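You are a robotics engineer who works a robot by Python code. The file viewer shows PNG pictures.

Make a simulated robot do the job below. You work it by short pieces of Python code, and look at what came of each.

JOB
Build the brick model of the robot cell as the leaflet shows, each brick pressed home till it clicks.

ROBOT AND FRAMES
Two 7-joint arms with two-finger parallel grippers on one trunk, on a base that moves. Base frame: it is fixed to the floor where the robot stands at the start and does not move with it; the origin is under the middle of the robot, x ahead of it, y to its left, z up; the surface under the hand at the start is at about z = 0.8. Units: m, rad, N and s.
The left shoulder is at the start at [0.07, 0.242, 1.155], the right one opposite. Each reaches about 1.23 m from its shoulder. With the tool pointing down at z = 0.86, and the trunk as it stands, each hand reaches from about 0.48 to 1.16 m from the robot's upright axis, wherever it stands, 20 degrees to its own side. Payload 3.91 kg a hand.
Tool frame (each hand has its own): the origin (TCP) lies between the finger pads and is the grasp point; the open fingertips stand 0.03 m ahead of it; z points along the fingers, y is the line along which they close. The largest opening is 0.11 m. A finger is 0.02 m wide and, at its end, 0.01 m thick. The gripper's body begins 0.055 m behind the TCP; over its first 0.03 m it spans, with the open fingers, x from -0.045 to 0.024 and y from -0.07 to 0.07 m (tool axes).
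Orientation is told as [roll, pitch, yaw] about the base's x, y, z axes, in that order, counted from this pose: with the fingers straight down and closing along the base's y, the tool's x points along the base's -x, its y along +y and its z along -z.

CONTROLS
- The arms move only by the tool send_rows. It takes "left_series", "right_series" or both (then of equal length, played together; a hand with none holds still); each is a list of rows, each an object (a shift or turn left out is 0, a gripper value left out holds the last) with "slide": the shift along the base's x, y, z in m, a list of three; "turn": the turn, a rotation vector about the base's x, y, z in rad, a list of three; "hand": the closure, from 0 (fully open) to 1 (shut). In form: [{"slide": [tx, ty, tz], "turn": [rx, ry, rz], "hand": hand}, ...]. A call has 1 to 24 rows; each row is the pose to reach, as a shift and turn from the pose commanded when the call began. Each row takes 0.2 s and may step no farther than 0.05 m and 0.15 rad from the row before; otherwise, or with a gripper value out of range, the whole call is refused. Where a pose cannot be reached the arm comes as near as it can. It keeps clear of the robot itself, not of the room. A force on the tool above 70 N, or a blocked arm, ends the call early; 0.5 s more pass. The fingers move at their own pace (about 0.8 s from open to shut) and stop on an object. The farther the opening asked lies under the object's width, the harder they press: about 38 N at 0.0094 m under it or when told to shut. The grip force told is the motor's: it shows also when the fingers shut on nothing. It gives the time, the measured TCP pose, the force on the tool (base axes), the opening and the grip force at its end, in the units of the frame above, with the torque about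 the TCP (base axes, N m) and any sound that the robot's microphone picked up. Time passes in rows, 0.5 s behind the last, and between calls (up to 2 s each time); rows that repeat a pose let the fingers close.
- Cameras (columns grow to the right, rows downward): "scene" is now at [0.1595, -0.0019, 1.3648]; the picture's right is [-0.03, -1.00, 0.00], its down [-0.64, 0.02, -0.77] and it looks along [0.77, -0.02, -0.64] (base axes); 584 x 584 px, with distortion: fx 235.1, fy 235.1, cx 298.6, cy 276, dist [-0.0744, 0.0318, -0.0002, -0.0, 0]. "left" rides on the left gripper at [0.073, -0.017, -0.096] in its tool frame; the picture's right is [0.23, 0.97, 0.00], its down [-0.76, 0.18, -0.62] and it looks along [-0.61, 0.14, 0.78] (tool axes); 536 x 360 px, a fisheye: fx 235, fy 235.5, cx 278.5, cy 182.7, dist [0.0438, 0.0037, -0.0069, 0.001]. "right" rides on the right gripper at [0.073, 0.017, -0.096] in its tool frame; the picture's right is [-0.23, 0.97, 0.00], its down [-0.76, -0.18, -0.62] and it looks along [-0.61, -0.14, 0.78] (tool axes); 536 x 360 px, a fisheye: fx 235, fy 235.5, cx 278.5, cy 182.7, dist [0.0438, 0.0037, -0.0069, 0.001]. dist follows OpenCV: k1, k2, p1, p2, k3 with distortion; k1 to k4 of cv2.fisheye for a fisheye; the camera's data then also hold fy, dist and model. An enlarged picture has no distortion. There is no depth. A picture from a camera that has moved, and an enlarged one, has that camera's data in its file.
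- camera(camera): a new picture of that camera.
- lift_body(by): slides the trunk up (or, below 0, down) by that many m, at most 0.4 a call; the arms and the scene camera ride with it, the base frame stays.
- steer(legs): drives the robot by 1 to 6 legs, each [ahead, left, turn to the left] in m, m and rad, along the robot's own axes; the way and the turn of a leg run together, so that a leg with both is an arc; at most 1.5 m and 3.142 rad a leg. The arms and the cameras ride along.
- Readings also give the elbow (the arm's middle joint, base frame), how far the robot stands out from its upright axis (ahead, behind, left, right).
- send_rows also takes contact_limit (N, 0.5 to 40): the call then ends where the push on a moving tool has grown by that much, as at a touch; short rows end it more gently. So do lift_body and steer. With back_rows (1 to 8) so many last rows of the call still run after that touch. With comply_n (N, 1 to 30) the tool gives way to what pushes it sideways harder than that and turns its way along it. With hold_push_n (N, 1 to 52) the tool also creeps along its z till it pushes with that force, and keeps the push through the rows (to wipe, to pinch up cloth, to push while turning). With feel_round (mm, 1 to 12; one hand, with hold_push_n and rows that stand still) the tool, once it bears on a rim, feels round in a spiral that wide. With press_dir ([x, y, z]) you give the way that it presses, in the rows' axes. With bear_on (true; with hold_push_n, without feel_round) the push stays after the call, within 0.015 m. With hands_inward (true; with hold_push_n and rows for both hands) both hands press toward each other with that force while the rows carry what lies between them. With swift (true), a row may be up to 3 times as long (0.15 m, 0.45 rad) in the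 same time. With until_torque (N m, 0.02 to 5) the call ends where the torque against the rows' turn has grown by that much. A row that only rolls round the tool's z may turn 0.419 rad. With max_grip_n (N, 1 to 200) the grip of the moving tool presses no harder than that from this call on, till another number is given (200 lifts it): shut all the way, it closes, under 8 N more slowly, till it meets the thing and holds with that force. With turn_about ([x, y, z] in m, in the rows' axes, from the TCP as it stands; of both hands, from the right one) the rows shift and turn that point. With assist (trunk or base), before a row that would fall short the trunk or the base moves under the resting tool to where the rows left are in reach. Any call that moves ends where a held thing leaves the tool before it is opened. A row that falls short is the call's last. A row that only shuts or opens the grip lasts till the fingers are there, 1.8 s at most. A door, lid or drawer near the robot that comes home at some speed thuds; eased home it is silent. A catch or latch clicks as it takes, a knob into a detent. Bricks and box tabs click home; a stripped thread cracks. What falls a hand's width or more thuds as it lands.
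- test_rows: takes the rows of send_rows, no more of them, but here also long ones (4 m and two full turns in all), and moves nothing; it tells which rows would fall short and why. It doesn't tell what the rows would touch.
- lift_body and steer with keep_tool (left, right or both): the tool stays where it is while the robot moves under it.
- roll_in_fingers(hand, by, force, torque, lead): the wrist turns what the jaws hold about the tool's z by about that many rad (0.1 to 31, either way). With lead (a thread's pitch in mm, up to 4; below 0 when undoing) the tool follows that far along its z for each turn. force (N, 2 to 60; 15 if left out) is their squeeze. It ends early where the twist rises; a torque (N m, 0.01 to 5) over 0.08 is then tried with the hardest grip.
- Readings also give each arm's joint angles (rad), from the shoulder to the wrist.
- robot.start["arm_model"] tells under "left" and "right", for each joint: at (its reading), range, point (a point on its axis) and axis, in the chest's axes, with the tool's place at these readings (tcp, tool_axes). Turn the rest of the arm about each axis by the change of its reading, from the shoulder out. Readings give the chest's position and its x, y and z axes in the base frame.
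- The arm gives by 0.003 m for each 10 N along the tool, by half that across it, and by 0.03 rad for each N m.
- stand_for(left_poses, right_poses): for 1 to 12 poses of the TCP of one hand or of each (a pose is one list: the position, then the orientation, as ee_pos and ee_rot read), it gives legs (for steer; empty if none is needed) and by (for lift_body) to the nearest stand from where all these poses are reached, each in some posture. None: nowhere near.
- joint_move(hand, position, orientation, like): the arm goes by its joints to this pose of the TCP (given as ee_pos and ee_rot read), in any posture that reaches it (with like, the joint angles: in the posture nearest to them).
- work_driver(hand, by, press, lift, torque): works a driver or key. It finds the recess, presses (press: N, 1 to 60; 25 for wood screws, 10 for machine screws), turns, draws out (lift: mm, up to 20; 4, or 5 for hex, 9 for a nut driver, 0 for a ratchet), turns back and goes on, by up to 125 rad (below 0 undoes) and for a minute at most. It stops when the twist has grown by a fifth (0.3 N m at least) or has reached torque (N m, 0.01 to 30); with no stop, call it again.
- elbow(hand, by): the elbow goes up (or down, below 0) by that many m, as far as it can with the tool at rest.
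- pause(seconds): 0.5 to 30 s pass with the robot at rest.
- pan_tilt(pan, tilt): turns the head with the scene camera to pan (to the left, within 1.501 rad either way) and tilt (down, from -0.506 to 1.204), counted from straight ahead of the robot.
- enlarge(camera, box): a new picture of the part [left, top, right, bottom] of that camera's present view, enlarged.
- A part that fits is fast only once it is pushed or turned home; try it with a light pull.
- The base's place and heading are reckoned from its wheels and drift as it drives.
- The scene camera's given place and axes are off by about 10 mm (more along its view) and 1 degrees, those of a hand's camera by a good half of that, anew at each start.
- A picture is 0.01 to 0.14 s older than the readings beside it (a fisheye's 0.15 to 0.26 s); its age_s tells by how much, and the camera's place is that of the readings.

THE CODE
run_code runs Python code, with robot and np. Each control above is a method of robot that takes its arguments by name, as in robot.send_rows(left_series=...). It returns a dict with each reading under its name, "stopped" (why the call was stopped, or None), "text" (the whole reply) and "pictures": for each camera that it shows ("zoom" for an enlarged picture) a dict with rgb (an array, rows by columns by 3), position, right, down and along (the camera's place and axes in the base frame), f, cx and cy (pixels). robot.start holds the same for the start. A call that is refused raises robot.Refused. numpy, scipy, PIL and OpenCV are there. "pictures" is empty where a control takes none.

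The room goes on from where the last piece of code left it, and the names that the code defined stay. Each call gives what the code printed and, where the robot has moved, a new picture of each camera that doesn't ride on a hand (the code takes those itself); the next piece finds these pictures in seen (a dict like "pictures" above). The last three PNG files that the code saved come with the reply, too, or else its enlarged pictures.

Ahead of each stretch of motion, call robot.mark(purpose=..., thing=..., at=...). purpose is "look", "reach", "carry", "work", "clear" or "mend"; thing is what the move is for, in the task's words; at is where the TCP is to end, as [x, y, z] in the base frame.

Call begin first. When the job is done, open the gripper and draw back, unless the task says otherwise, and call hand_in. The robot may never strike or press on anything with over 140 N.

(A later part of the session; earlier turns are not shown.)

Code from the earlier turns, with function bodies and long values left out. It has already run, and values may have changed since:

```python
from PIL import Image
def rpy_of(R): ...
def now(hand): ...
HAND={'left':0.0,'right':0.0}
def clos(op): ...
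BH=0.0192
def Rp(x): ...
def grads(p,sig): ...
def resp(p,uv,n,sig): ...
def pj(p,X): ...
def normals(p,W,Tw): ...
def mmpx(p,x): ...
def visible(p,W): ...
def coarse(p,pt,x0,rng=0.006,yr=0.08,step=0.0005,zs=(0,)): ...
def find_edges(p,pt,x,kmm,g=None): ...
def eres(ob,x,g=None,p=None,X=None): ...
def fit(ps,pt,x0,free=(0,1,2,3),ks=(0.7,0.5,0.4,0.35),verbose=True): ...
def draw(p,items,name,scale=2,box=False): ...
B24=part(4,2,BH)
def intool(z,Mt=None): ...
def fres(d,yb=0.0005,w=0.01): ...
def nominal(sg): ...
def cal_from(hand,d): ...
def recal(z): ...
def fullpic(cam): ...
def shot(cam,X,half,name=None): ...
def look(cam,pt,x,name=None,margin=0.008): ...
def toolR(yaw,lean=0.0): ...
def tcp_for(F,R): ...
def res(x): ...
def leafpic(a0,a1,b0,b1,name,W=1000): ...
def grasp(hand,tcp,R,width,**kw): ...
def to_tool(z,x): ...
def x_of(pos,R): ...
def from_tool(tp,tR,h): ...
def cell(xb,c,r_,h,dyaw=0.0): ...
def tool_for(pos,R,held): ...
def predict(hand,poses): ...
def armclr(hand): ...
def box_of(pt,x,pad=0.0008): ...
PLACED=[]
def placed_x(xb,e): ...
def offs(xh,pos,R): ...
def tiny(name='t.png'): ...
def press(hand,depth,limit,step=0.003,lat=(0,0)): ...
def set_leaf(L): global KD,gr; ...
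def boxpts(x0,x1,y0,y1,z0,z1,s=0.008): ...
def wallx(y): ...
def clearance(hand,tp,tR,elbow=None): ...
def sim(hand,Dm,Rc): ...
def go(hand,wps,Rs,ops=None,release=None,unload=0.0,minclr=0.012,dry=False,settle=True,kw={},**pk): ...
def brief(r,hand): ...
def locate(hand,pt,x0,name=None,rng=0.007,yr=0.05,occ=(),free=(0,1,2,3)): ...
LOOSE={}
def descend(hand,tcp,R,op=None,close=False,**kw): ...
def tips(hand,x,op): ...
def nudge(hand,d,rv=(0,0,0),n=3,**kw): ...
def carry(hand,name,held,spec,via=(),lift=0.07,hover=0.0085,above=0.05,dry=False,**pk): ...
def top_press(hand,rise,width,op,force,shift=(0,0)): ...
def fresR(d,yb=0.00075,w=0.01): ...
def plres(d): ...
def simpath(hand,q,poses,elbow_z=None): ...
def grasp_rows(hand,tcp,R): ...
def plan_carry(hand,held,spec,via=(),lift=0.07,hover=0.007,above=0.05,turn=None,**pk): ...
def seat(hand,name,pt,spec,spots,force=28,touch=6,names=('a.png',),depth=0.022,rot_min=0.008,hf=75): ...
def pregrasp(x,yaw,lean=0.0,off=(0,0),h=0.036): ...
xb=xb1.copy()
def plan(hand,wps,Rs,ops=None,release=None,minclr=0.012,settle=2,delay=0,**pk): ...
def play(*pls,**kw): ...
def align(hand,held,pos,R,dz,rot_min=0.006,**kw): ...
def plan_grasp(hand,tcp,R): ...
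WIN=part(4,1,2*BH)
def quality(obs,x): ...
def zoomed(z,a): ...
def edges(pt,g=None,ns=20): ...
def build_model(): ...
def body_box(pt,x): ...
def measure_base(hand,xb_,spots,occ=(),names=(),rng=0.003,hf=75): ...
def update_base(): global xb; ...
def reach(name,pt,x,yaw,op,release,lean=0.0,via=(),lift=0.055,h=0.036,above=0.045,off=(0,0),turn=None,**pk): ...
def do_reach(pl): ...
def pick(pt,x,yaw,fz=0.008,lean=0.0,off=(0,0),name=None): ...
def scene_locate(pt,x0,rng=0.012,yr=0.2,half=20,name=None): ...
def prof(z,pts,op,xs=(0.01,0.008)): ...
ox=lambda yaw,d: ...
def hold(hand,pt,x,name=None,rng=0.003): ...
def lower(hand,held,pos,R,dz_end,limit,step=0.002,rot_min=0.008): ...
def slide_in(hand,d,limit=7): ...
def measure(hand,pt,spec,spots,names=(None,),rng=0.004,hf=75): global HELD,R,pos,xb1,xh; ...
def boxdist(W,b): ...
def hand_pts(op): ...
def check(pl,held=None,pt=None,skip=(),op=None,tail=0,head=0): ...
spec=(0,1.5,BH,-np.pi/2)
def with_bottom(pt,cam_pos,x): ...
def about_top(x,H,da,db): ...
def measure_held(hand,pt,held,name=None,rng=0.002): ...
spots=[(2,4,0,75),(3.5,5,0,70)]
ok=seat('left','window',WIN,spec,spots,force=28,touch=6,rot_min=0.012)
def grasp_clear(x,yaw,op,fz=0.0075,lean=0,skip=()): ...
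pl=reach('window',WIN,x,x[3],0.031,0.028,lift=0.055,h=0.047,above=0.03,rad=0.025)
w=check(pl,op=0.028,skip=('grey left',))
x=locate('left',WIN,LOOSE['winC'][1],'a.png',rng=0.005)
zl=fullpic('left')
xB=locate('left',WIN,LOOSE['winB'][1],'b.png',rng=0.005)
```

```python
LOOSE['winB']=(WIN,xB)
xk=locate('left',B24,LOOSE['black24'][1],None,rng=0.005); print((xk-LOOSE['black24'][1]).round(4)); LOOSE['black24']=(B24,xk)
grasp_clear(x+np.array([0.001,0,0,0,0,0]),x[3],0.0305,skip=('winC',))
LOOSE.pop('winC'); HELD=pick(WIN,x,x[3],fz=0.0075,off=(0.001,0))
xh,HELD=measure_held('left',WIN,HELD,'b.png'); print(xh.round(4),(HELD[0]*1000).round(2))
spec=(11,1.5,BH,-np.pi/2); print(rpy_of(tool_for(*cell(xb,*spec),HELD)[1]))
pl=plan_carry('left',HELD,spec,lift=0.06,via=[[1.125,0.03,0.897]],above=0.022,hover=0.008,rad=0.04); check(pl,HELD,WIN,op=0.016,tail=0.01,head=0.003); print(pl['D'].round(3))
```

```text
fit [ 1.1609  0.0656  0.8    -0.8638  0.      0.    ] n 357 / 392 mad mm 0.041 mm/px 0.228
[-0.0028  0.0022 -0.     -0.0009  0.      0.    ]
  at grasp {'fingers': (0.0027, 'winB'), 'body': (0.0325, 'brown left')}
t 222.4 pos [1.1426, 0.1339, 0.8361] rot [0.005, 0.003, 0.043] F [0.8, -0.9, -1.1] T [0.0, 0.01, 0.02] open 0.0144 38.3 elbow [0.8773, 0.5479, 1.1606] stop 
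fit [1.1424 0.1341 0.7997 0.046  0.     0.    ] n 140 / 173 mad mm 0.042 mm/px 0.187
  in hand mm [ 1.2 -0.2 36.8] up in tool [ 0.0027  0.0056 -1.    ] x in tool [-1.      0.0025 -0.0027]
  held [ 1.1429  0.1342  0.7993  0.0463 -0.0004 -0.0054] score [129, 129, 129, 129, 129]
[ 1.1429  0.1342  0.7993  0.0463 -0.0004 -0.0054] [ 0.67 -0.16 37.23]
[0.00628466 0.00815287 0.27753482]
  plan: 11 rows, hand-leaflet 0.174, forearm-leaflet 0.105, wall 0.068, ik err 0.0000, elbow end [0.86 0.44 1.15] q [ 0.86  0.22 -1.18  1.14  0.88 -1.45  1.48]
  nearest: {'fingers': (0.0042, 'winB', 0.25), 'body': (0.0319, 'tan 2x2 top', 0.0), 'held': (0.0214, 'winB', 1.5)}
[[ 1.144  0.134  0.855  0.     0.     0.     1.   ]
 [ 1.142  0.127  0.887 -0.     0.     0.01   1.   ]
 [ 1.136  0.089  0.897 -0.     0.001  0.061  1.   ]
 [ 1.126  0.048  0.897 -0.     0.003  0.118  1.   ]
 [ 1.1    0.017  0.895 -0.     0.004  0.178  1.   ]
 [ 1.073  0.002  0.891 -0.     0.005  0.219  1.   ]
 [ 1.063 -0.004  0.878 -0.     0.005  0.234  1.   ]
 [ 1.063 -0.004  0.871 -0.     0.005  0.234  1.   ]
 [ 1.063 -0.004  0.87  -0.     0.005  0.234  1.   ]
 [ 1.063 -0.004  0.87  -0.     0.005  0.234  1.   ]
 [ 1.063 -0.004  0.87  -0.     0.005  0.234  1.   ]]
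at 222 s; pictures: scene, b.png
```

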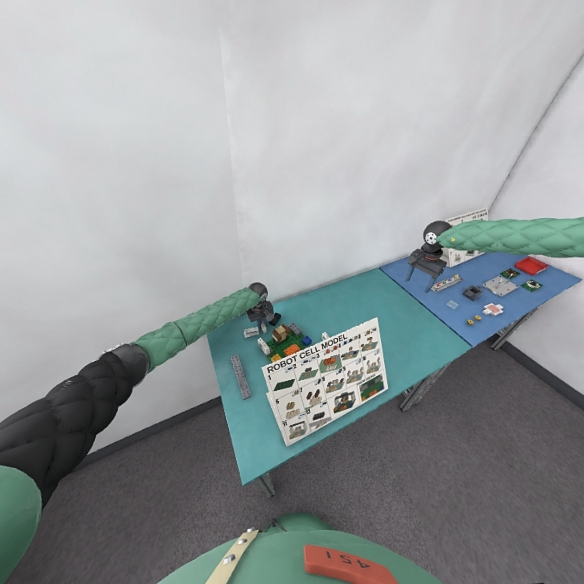

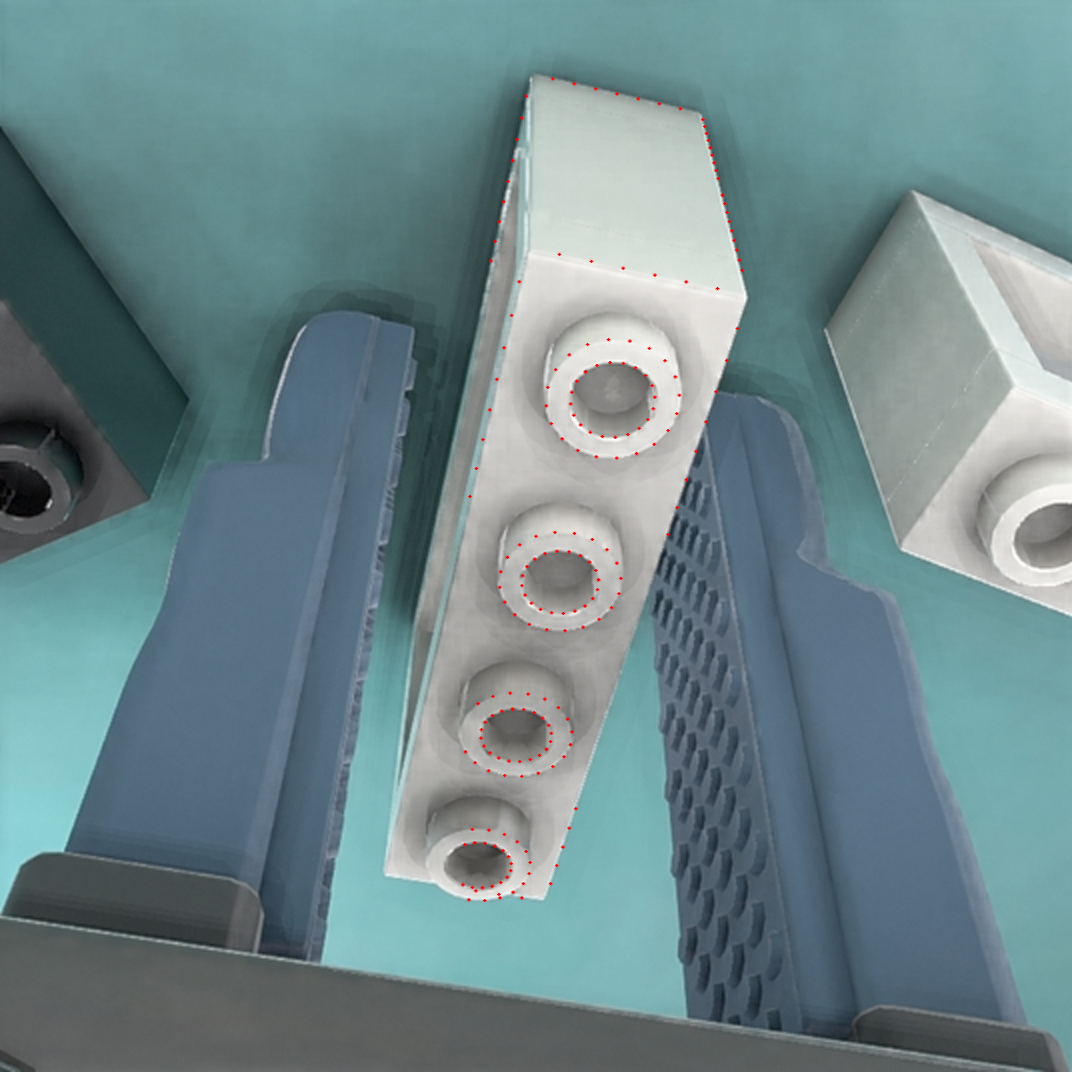

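```python
robot.mark(purpose='carry',thing='window',at=pl['at']); r=play(pl)
zl=fullpic('left'); Image.fromarray(zl['rgb']).resize((1072,720),Image.LANCZOS).save('l.png')
spots=[(9.5,4,0,75),(8,5,0,70)]
measure('left',WIN,spec,spots,names=('a.png','b.png'))
```

```text
t 224.7 pos [1.0622, -0.0047, 0.8698] rot [0.003, 0.004, 0.276] F [-0.6, 0.1, -0.8] T [0.0, -0.01, 0.0] open 0.0144 37.8 elbow [0.8645, 0.4582, 1.1506] stop 
  actual clearance [0.173 0.108 0.15 ] miss mm [-1.1  0.3 -0.5]
  held [ 1.0615 -0.0042  0.8326  0.2802 -0.0126 -0.0057] score [135, 134, 134, 133, 126]
  slip mm [ 0.05 -0.45 -0.14] rot [0.0096 0.0009 0.0005]
  plate [ 1.0076  0.0725  0.799   1.8526 -0.0018 -0.0001] quality 0.59
offset mm [ 1.39  1.13 -7.86] rot [0.0108 0.0057 0.0016]
at 225 s; pictures: scene, l.png, a.png, b.png
```

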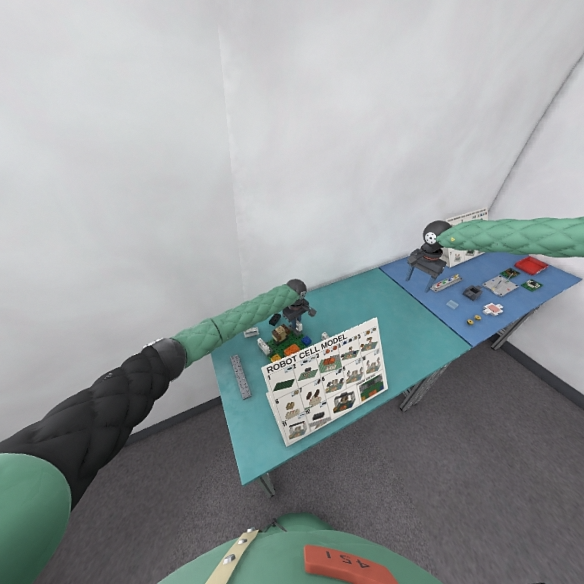

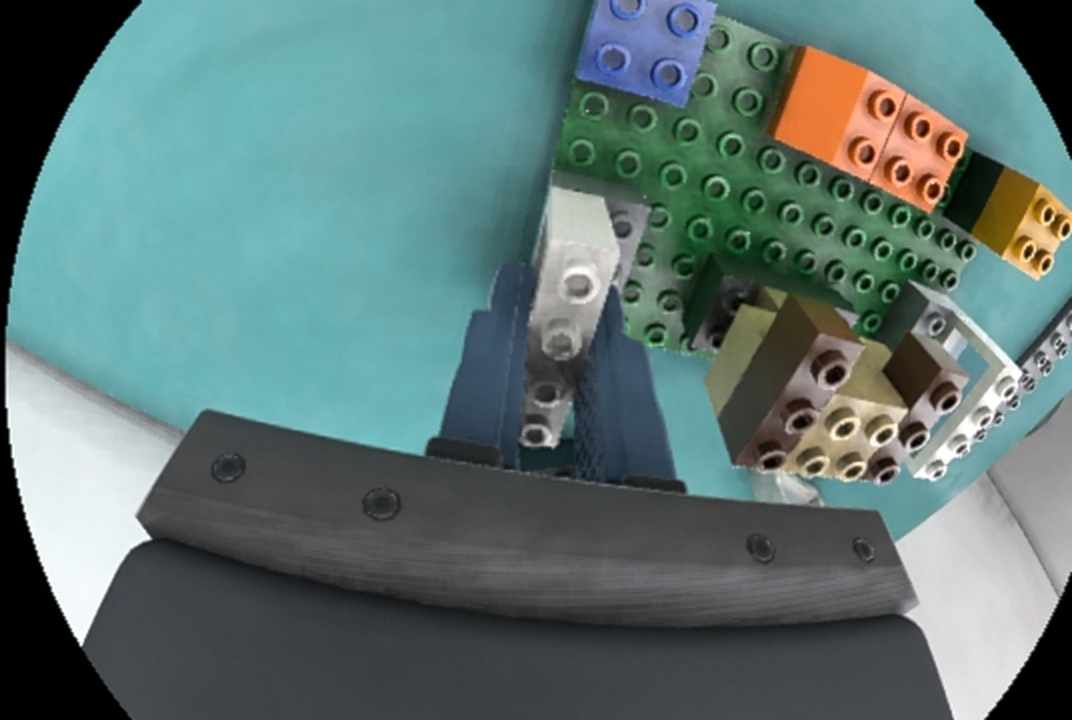

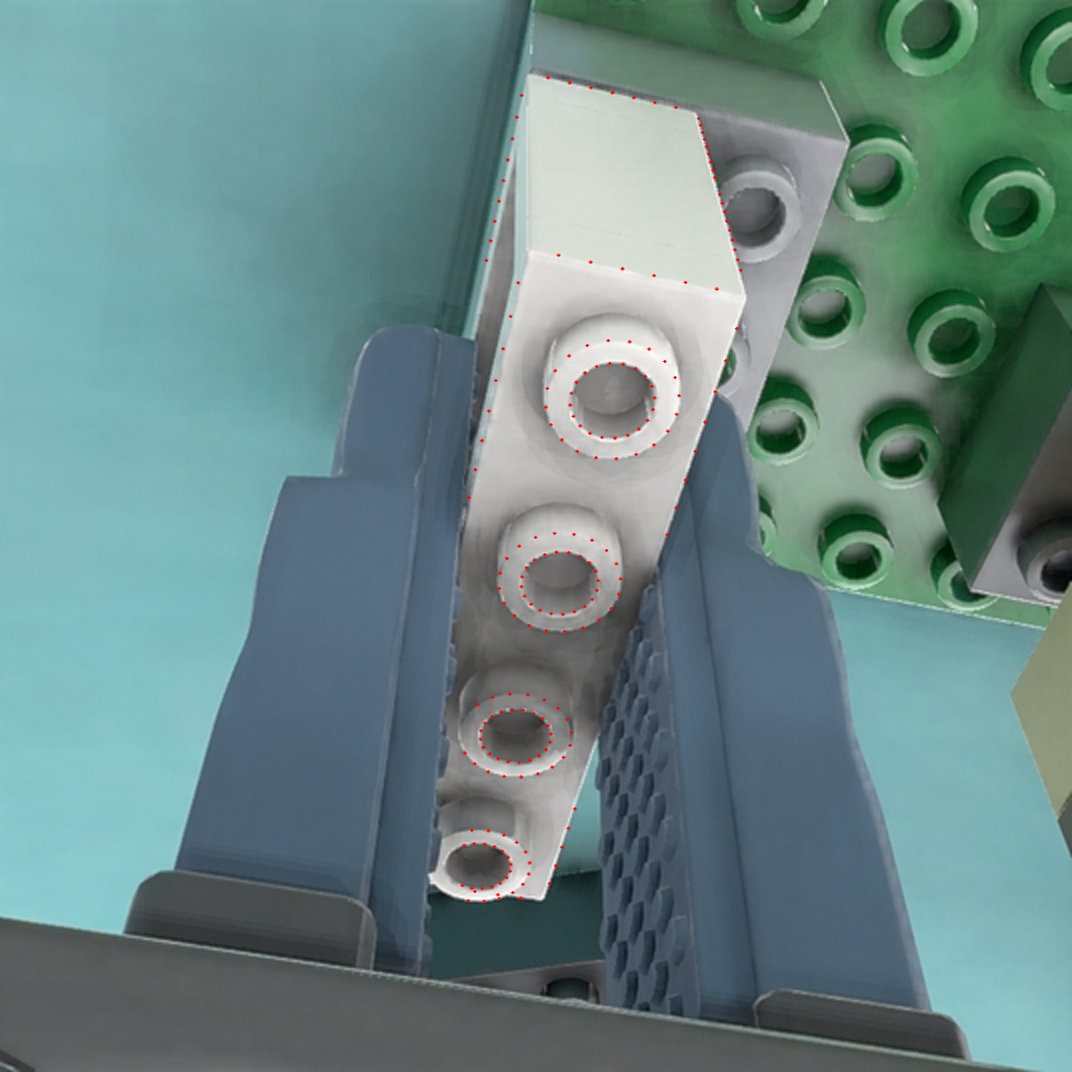

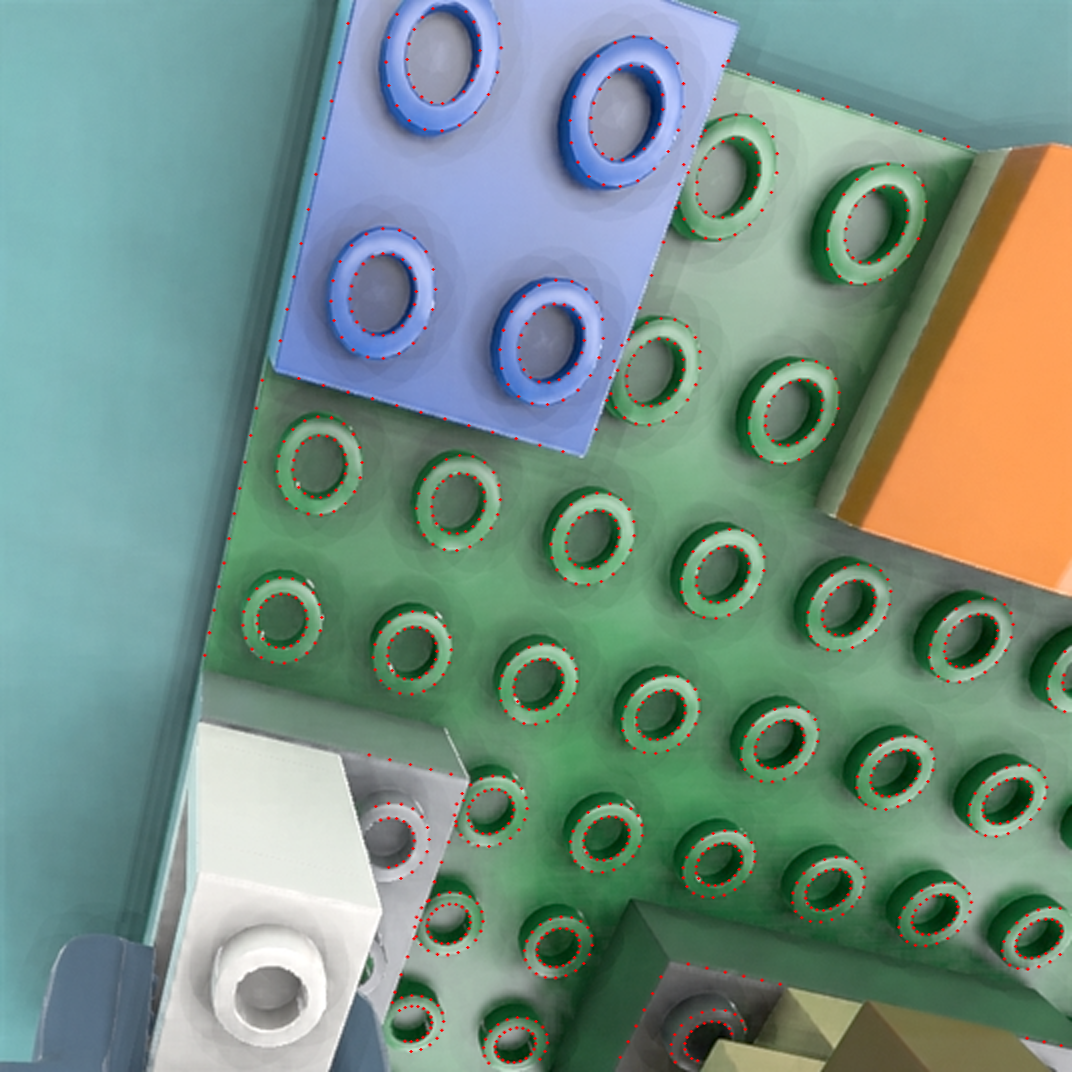

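```python
ok=seat('left','window',WIN,spec,spots,force=28,touch=6,rot_min=0.012)
if ok: PLACED.append(('win right low',WIN,*spec)); update_base()
```

```text
t 226.3 pos [1.0645, -0.0038, 0.8658] rot [0.003, 0.005, 0.276] F [0.2, 0.1, 1.2] T [-0.02, 0.02, 0.0] open 0.0144 38.0 elbow [0.8614, 0.4585, 1.1497] stop stopped in row 6 (left hand): the force on the tool changed by as much as w
  held [ 1.0646 -0.0021  0.8299  0.2816 -0.0092 -0.0034] score [136, 136, 135, 134, 117]
  slip mm [-0.06  0.04  0.04] rot [-0.0011 -0.0005  0.0007]
  plate [1.0078 0.0729 0.8002 1.8551 0.0002 0.0019] quality 0.59
offset mm [-1.34 -0.46 -4.18] rot [0.0094 0.0053 0.0026]
  on top of the studs: slide in
t 227.9 pos [1.0627, -0.004, 0.8648] rot [0.005, 0.004, 0.277] F [-0.1, -0.4, -0.3] T [0.01, 0.0, -0.03] open 0.0144 37.4 elbow [0.8612, 0.4541, 1.1449] stop stopped in row 5 (left hand): the force on the tool changed by as much as w
  held [ 1.0607 -0.0021  0.8276  0.2805 -0.0102 -0.0054] score [131, 131, 131, 131, 120]
  slip mm [-0.02  0.   -0.  ] rot [-0.0001 -0.0004  0.0004]
  plate [ 1.0053  0.0734  0.7991  1.8518 -0.0019  0.0015] quality 0.59
offset mm [-0.22 -0.06 -2.84] rot [0.0083 0.0068 0.0005]
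t 229.8 pos [1.0644, -0.0059, 0.8627] rot [0.005, 0.004, 0.277] F [1.0, -0.3, 4.0] T [0.0, -0.03, -0.03] open 0.0144 37.8 elbow [0.8594, 0.4574, 1.1431] stop stopped in row 7 (left hand): the force on the tool changed by as much as w
  >> ['heard: click']
  held [ 1.064  -0.0039  0.8255  0.2807 -0.0038 -0.0064] score [134, 134, 134, 125, 120]
  slip mm [ 0.01  0.2  -0.05] rot [-0.0054 -0.0001  0.0003]
  plate [ 1.0086  0.0719  0.7998  1.8517  0.0011 -0.0016] quality 0.61
offset mm [-0.26  0.06 -0.09] rot [0.0049 0.0047 0.0002]
clicked True
at 230 s; pictures: scene, a.png
```

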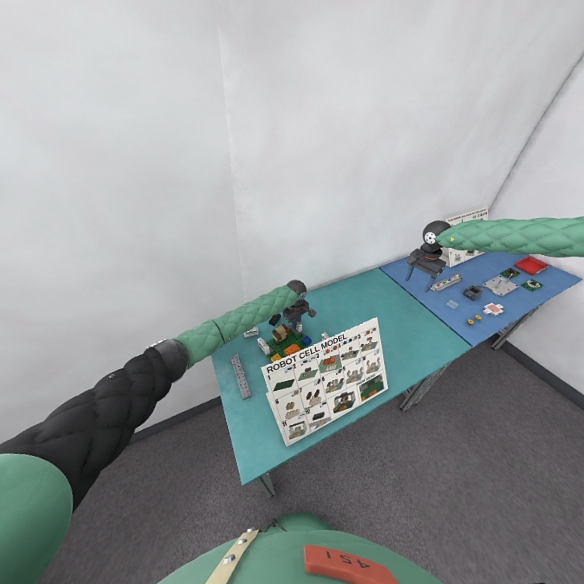

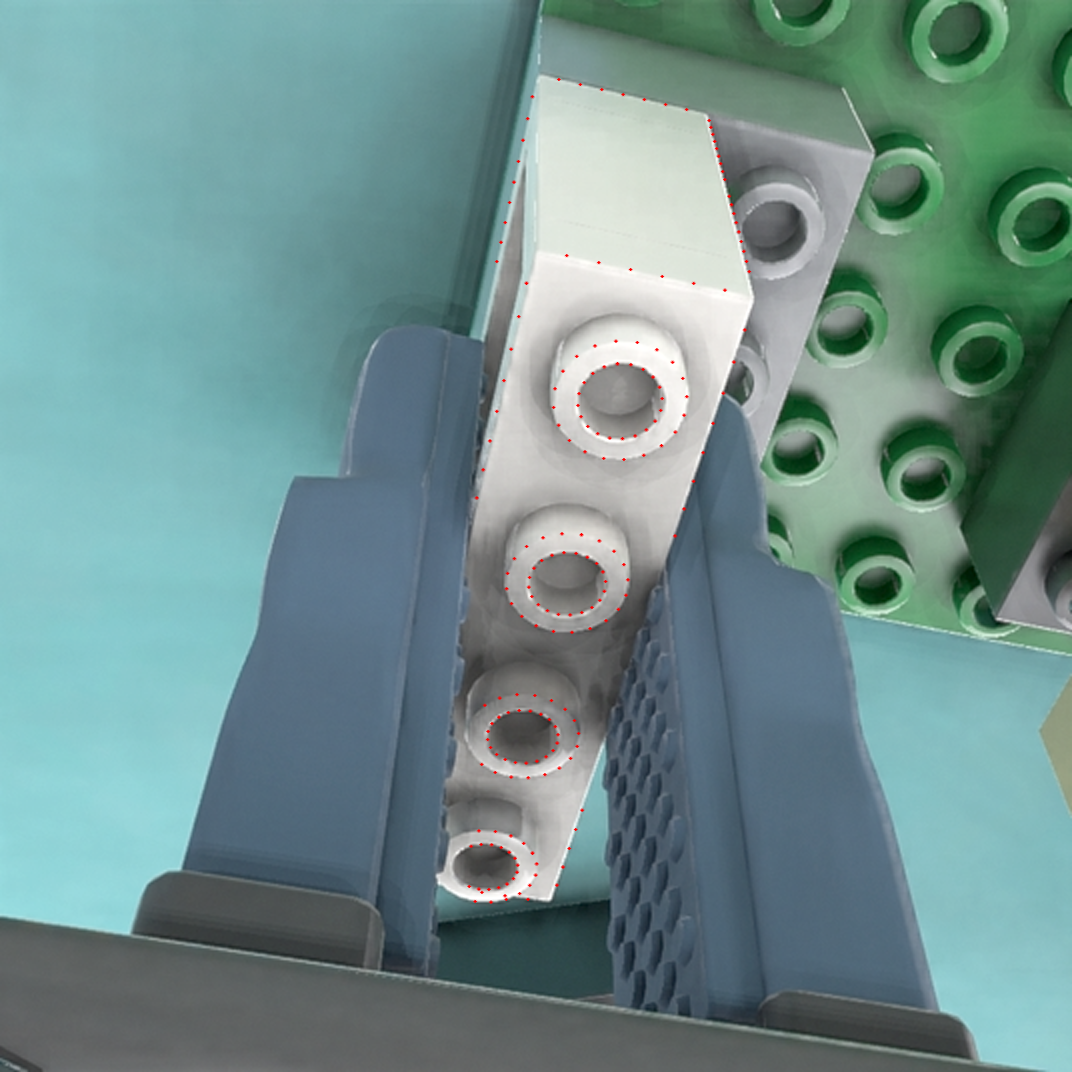

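```python
xD=LOOSE['winD'][1]
for yaw,lean in [(0.116,0),(0.116,-0.1),(0.116,-0.2),(0.116-np.pi/2,0)]:
    try:
        print(yaw,lean)
        pl=reach('window',WIN,xD,yaw,0.038,0.028,lean=lean,lift=0.055,h=0.047,above=0.03,rad=0.03)
        Rg=toolR(yaw,lean); tg=tcp_for(np.r_[xD[:2],0.807],Rg); p0,Rc=now('left')
        D=np.vstack([pl['D'],np.r_[tg,pl['D'][-1,3:]]]); sim('left',D,Rc)
        check(pl,op=0.028,skip=('grey right',))
    except Exception as e: print(e)
z=shot('scene',xD[:3]+[0,0,0.02],30,'a.png')
zr=fullpic('right'); Image.fromarray(zr['rgb']).resize((1072,720),Image.LANCZOS).save('r.png')
```

```text
0.116 0
  plan: 11 rows, hand-leaflet 0.040, forearm-leaflet 0.029, wall 0.147, ik err 0.0000, elbow end [0.84 0.38 1.14] q [ 0.84  0.1  -1.26  1.2   0.83 -1.48  1.52]
  plan: 13 rows, hand-leaflet 0.030, forearm-leaflet 0.014, wall 0.147, ik err 0.0000, elbow end [0.83 0.37 1.13] q [ 0.82  0.08 -1.27  1.13  0.81 -1.42  1.49]
  nearest: {'fingers': (0.0046, 'win right low', 2.5), 'body': (0.0311, 'brown right', 1.0)}
0.116 -0.1
  plan: 11 rows, hand-leaflet 0.055, forearm-leaflet 0.034, wall 0.147, ik err 0.0000, elbow end [0.84 0.38 1.14] q [ 0.84  0.09 -1.22  1.16  0.91 -1.49  1.46]
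  plan: 13 rows, hand-leaflet 0.045, forearm-leaflet 0.018, wall 0.147, ik err 0.0000, elbow end [0.82 0.37 1.13] q [ 0.82  0.07 -1.23  1.08  0.9  -1.43  1.43]
  nearest: {'fingers': (0.0047, 'win right low', 2.5), 'body': (0.0311, 'brown right', 1.0)}
0.116 -0.2
  plan: 11 rows, hand-leaflet 0.070, forearm-leaflet 0.036, wall 0.147, ik err 0.0000, elbow end [0.83 0.37 1.14] q [ 0.84  0.08 -1.18  1.11  0.99 -1.51  1.4 ]
  plan: 13 rows, hand-leaflet 0.060, forearm-leaflet 0.021, wall 0.147, ik err 0.0000, elbow end [0.82 0.36 1.13] q [ 0.82  0.06 -1.2   1.03  0.98 -1.45  1.36]
  nearest: {'fingers': (0.0047, 'win right low', 2.5), 'body': (0.0311, 'brown right', 1.0)}
-1.4547963267948965 0
  plan: 20 rows, hand-leaflet 0.061, forearm-leaflet 0.071, wall 0.147, ik err 0.0000, elbow end [0.88 0.38 1.19] q [ 0.98  0.13 -1.49  1.2   1.02 -1.36  0.04]
  plan: 22 rows, hand-leaflet 0.051, forearm-leaflet 0.051, wall 0.147, ik err 0.0000, elbow end [0.86 0.37 1.17] q [ 0.95  0.1  -1.5   1.13  1.   -1.31  0.01]
  nearest: {'fingers': (0.0046, 'win right low', 2.5), 'body': (0.0311, 'brown right', 1.0)}
at 230 s; pictures: a.png, r.png
```

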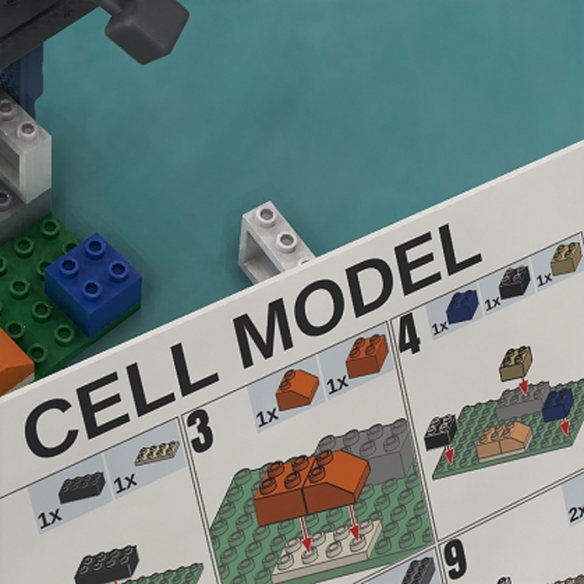

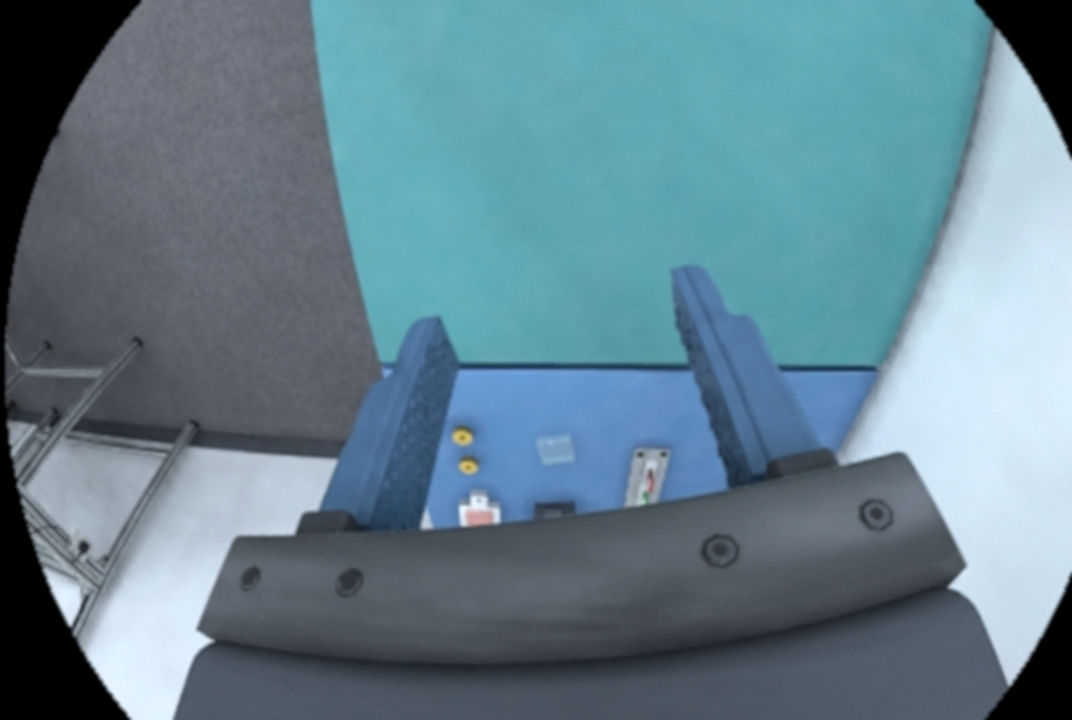

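```python
yaw=xD[3]-np.pi/2
pl=reach('window',WIN,xD,yaw,0.082,0.028,lift=0.058,h=0.047,above=0.03,rad=0.025)
w=check(pl,skip=('grey right',)); print(pl['D'].round(3))
# the same check from the released opening
h0=HAND['left']; HAND['left']=clos(0.028); w=check(pl,skip=('grey right',)); HAND['left']=h0
```

```text
plan: 20 rows, hand-leaflet 0.061, forearm-leaflet 0.071, wall 0.147, ik err 0.0000, elbow end [0.88 0.38 1.19] q [ 0.98  0.13 -1.49  1.2   1.02 -1.36  0.04]
  nearest: {'fingers': (-0.008, 'win right low', 0.0), 'body': (0.0311, 'brown right', 1.0)}
[[ 1.065 -0.003  0.863  0.     0.     0.     0.745]
 [ 1.065 -0.003  0.882  0.     0.     0.     0.745]
 [ 1.061 -0.006  0.911 -0.    -0.    -0.047  0.732]
 [ 1.053 -0.014  0.918 -0.001 -0.    -0.177  0.695]
 [ 1.044 -0.021  0.918 -0.001 -0.    -0.307  0.659]
 [ 1.035 -0.028  0.917 -0.001 -0.    -0.437  0.622]
 [ 1.026 -0.036  0.916 -0.002 -0.    -0.566  0.585]
 [ 1.017 -0.043  0.915 -0.002 -0.    -0.696  0.548]
 [ 1.008 -0.051  0.914 -0.003 -0.    -0.826  0.512]
 [ 1.    -0.058  0.913 -0.003 -0.    -0.955  0.475]
 [ 0.991 -0.066  0.912 -0.004 -0.    -1.085  0.438]
 [ 0.982 -0.073  0.911 -0.004 -0.    -1.215  0.402]
 [ 0.973 -0.08   0.91  -0.005 -0.    -1.345  0.365]
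 [ 0.964 -0.088  0.909 -0.005 -0.    -1.474  0.328]
 [ 0.956 -0.095  0.906 -0.005 -0.    -1.604  0.291]
 [ 0.949 -0.101  0.9   -0.006 -0.    -1.701  0.264]
 [ 0.947 -0.103  0.885 -0.006 -0.    -1.734  0.255]
 [ 0.947 -0.103  0.878 -0.006 -0.    -1.734  0.255]
 [ 0.947 -0.103  0.877 -0.006 -0.    -1.734  0.255]
 [ 0.947 -0.103  0.877 -0.006 -0.    -1.734  0.255]
 [ 0.947 -0.103  0.877 -0.006 -0.    -1.734  0.255]]
  nearest: {'fingers': (0.0054, 'win right low', 2.5), 'body': (0.0311, 'brown right', 1.0)}
at 230 s; pictures: none, as the robot has not moved
```

```python
r=do_reach(pl)
x=locate('left',WIN,xD,'a.png',rng=0.007,yr=0.08); print((x-xD).round(4))
zl=fullpic('left'); Image.fromarray(zl['rgb']).resize((1072,720),Image.LANCZOS).save('l.png')
```

```text
t 234.4 pos [0.9439, -0.1028, 0.875] rot [-0.002, 0.002, -1.458] F [-0.4, -0.9, -0.8] T [-0.03, 0.03, 0.0] open 0.0825 0.0 elbow [0.8765, 0.3879, 1.1848] stop 
  actual clearance [0.057 0.068 0.263] miss mm [-3.5  0.5 -3. ]
fit [ 0.9452 -0.1025  0.7977  0.1164  0.      0.    ] n 191 / 220 mad mm 0.027 mm/px 0.230
[-0.0015  0.0001 -0.0008  0.0002  0.      0.    ]
at 234 s; pictures: scene, a.png, l.png
```

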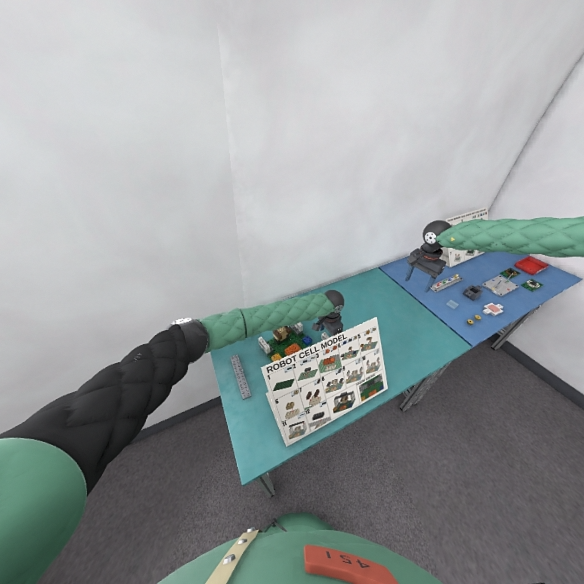

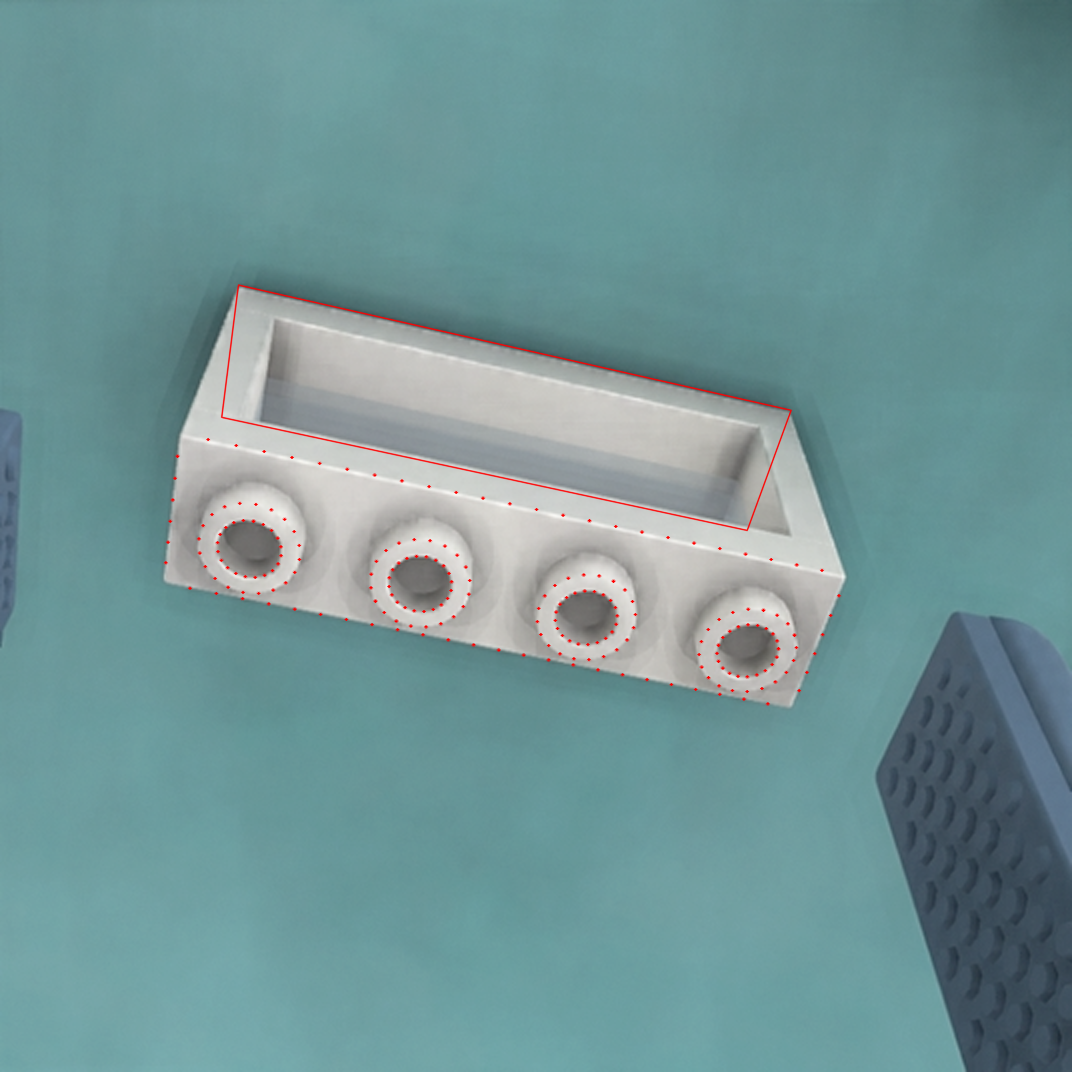

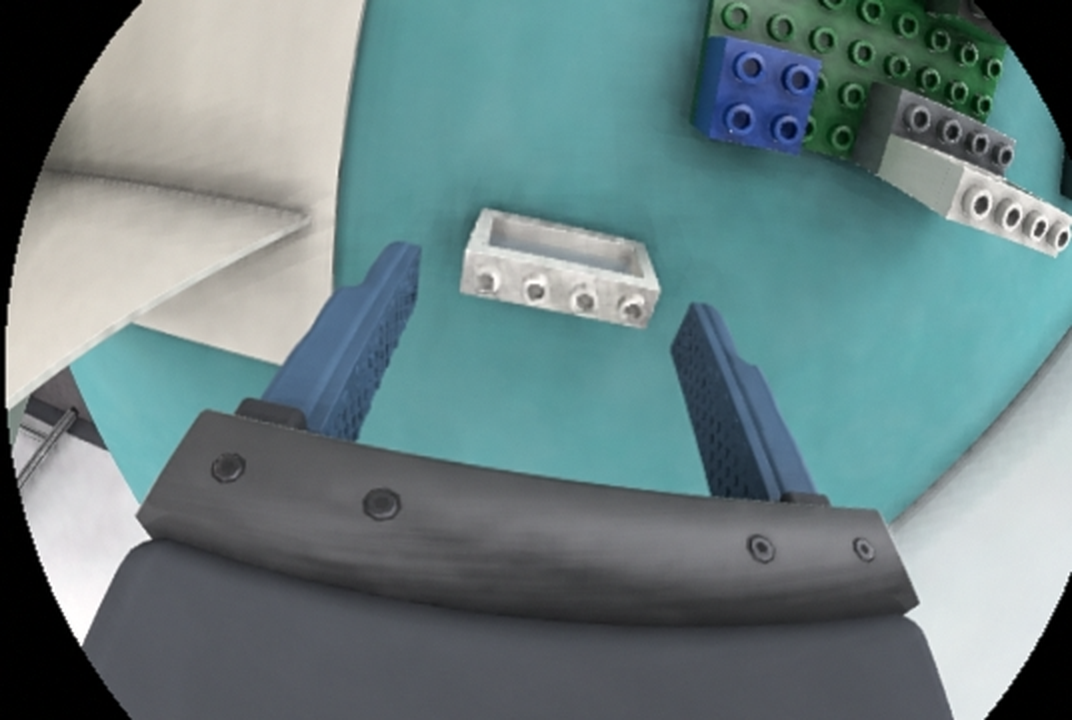

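```python
x[2]=0.7995; yaw=x[3]-np.pi/2
LOOSE.pop('winD'); HELD=pick(WIN,x,yaw,fz=0.009)
xh,HELD=measure_held('left',WIN,HELD,'b.png'); print(xh.round(4),(HELD[0]*1000).round(2))
spec=(11,1.5,3*BH,-np.pi/2); print(rpy_of(tool_for(*cell(xb,*spec),HELD)[1]))
pl=plan_carry('left',HELD,spec,lift=[0.012,0.008,0.08],above=0.022,hover=0.008,rad=0.04); check(pl,HELD,WIN,op=0.064,tail=0.0); print(pl['D'].round(3))
```

```text
t 236.6 pos [0.9463, -0.1038, 0.8407] rot [-0.001, 0.003, -1.45] F [-0.3, 0.3, 0.3] T [0.01, 0.0, 0.01] open 0.0628 38.3 elbow [0.8623, 0.3826, 1.1726] stop 
fit [ 0.9453 -0.1029  0.7998  0.1224  0.      0.    ] n 174 / 208 mad mm 0.052 mm/px 0.216
  in hand mm [-0.32  0.1  39.64] up in tool [ 0.0036 -0.0022 -1.    ] x in tool [-0.0019  1.     -0.0022]
  held [ 0.9453 -0.1029  0.7998  0.1213  0.0008  0.001 ] score [159, 158, 158, 158, 158]
[ 0.9453 -0.1029  0.7998  0.1213  0.0008  0.001 ] [-0.3   0.07 39.63]
[-0.00127862  0.00267709 -1.28716725]
  plan: 11 rows, hand-leaflet 0.057, forearm-leaflet 0.061, wall 0.133, ik err 0.0000, elbow end [0.91 0.46 1.21] q [ 1.02  0.29 -1.41  1.22  1.08 -1.38  0.03]
  nearest: {'fingers': (0.0128, 'win right low', 9.0), 'body': (0.0611, 'win right low', 0.0), 'held': (0.0145, 'win right low', 6.75)}
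[[ 0.948 -0.101  0.857  0.     0.     0.     1.   ]
 [ 0.953 -0.097  0.888 -0.    -0.     0.001  1.   ]
 [ 0.972 -0.082  0.918 -0.    -0.     0.023  1.   ]
 [ 1.002 -0.056  0.925 -0.    -0.     0.067  1.   ]
 [ 1.032 -0.031  0.929 -0.001 -0.001  0.112  1.   ]
 [ 1.054 -0.011  0.929 -0.001 -0.001  0.146  1.   ]
 [ 1.063 -0.004  0.919 -0.001 -0.001  0.159  1.   ]
 [ 1.063 -0.004  0.912 -0.001 -0.001  0.159  1.   ]
 [ 1.063 -0.004  0.911 -0.001 -0.001  0.159  1.   ]
 [ 1.063 -0.004  0.911 -0.001 -0.001  0.159  1.   ]
 [ 1.063 -0.004  0.911 -0.001 -0.001  0.159  1.   ]]
at 237 s; pictures: scene, b.png
```

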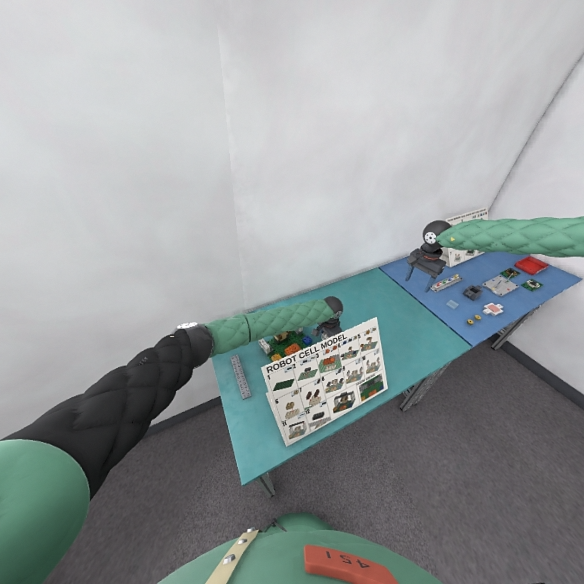

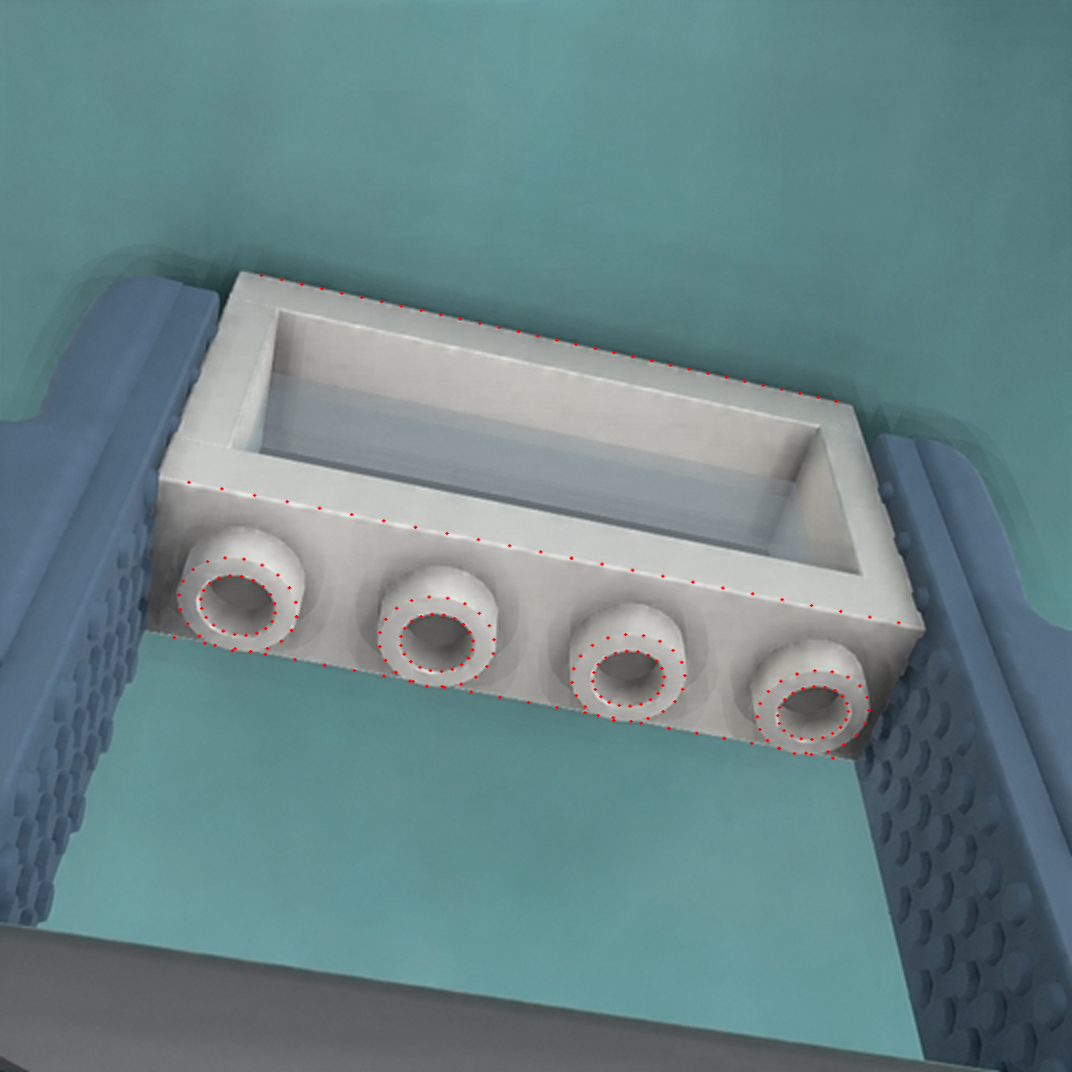

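```python
robot.mark(purpose='carry',thing='window',at=pl['at']); r=play(pl)
zl=fullpic('left'); Image.fromarray(zl['rgb']).resize((1072,720),Image.LANCZOS).save('l.png')
spots=[(9.5,3,0,70),(8.5,5,0,60)]
measure('left',WIN,spec,spots,names=('a.png','b.png'))
```

```text
t 238.9 pos [1.0646, -0.0043, 0.9122] rot [0.001, 0.002, -1.296] F [-0.4, -0.7, 0.1] T [-0.02, 0.04, 0.02] open 0.0628 38.0 elbow [0.9109, 0.4725, 1.2142] stop 
  actual clearance [0.19  0.155 0.132] miss mm [2. 0. 2.]
  held [ 1.0652 -0.0038  0.8732  0.2723  0.0031 -0.0033] score [150, 150, 149, 149, 135]
  slip mm [-0.04  0.08  0.1 ] rot [-0.0018  0.0017 -0.0011]
  plate [1.0094 0.0672 0.7996 1.8377 0.0051 0.0023] quality 0.56
offset mm [ -1.51  -5.74 -10.03] rot [ 0.002   0.0056 -0.0054]
at 239 s; pictures: scene, l.png, a.png, b.png
```

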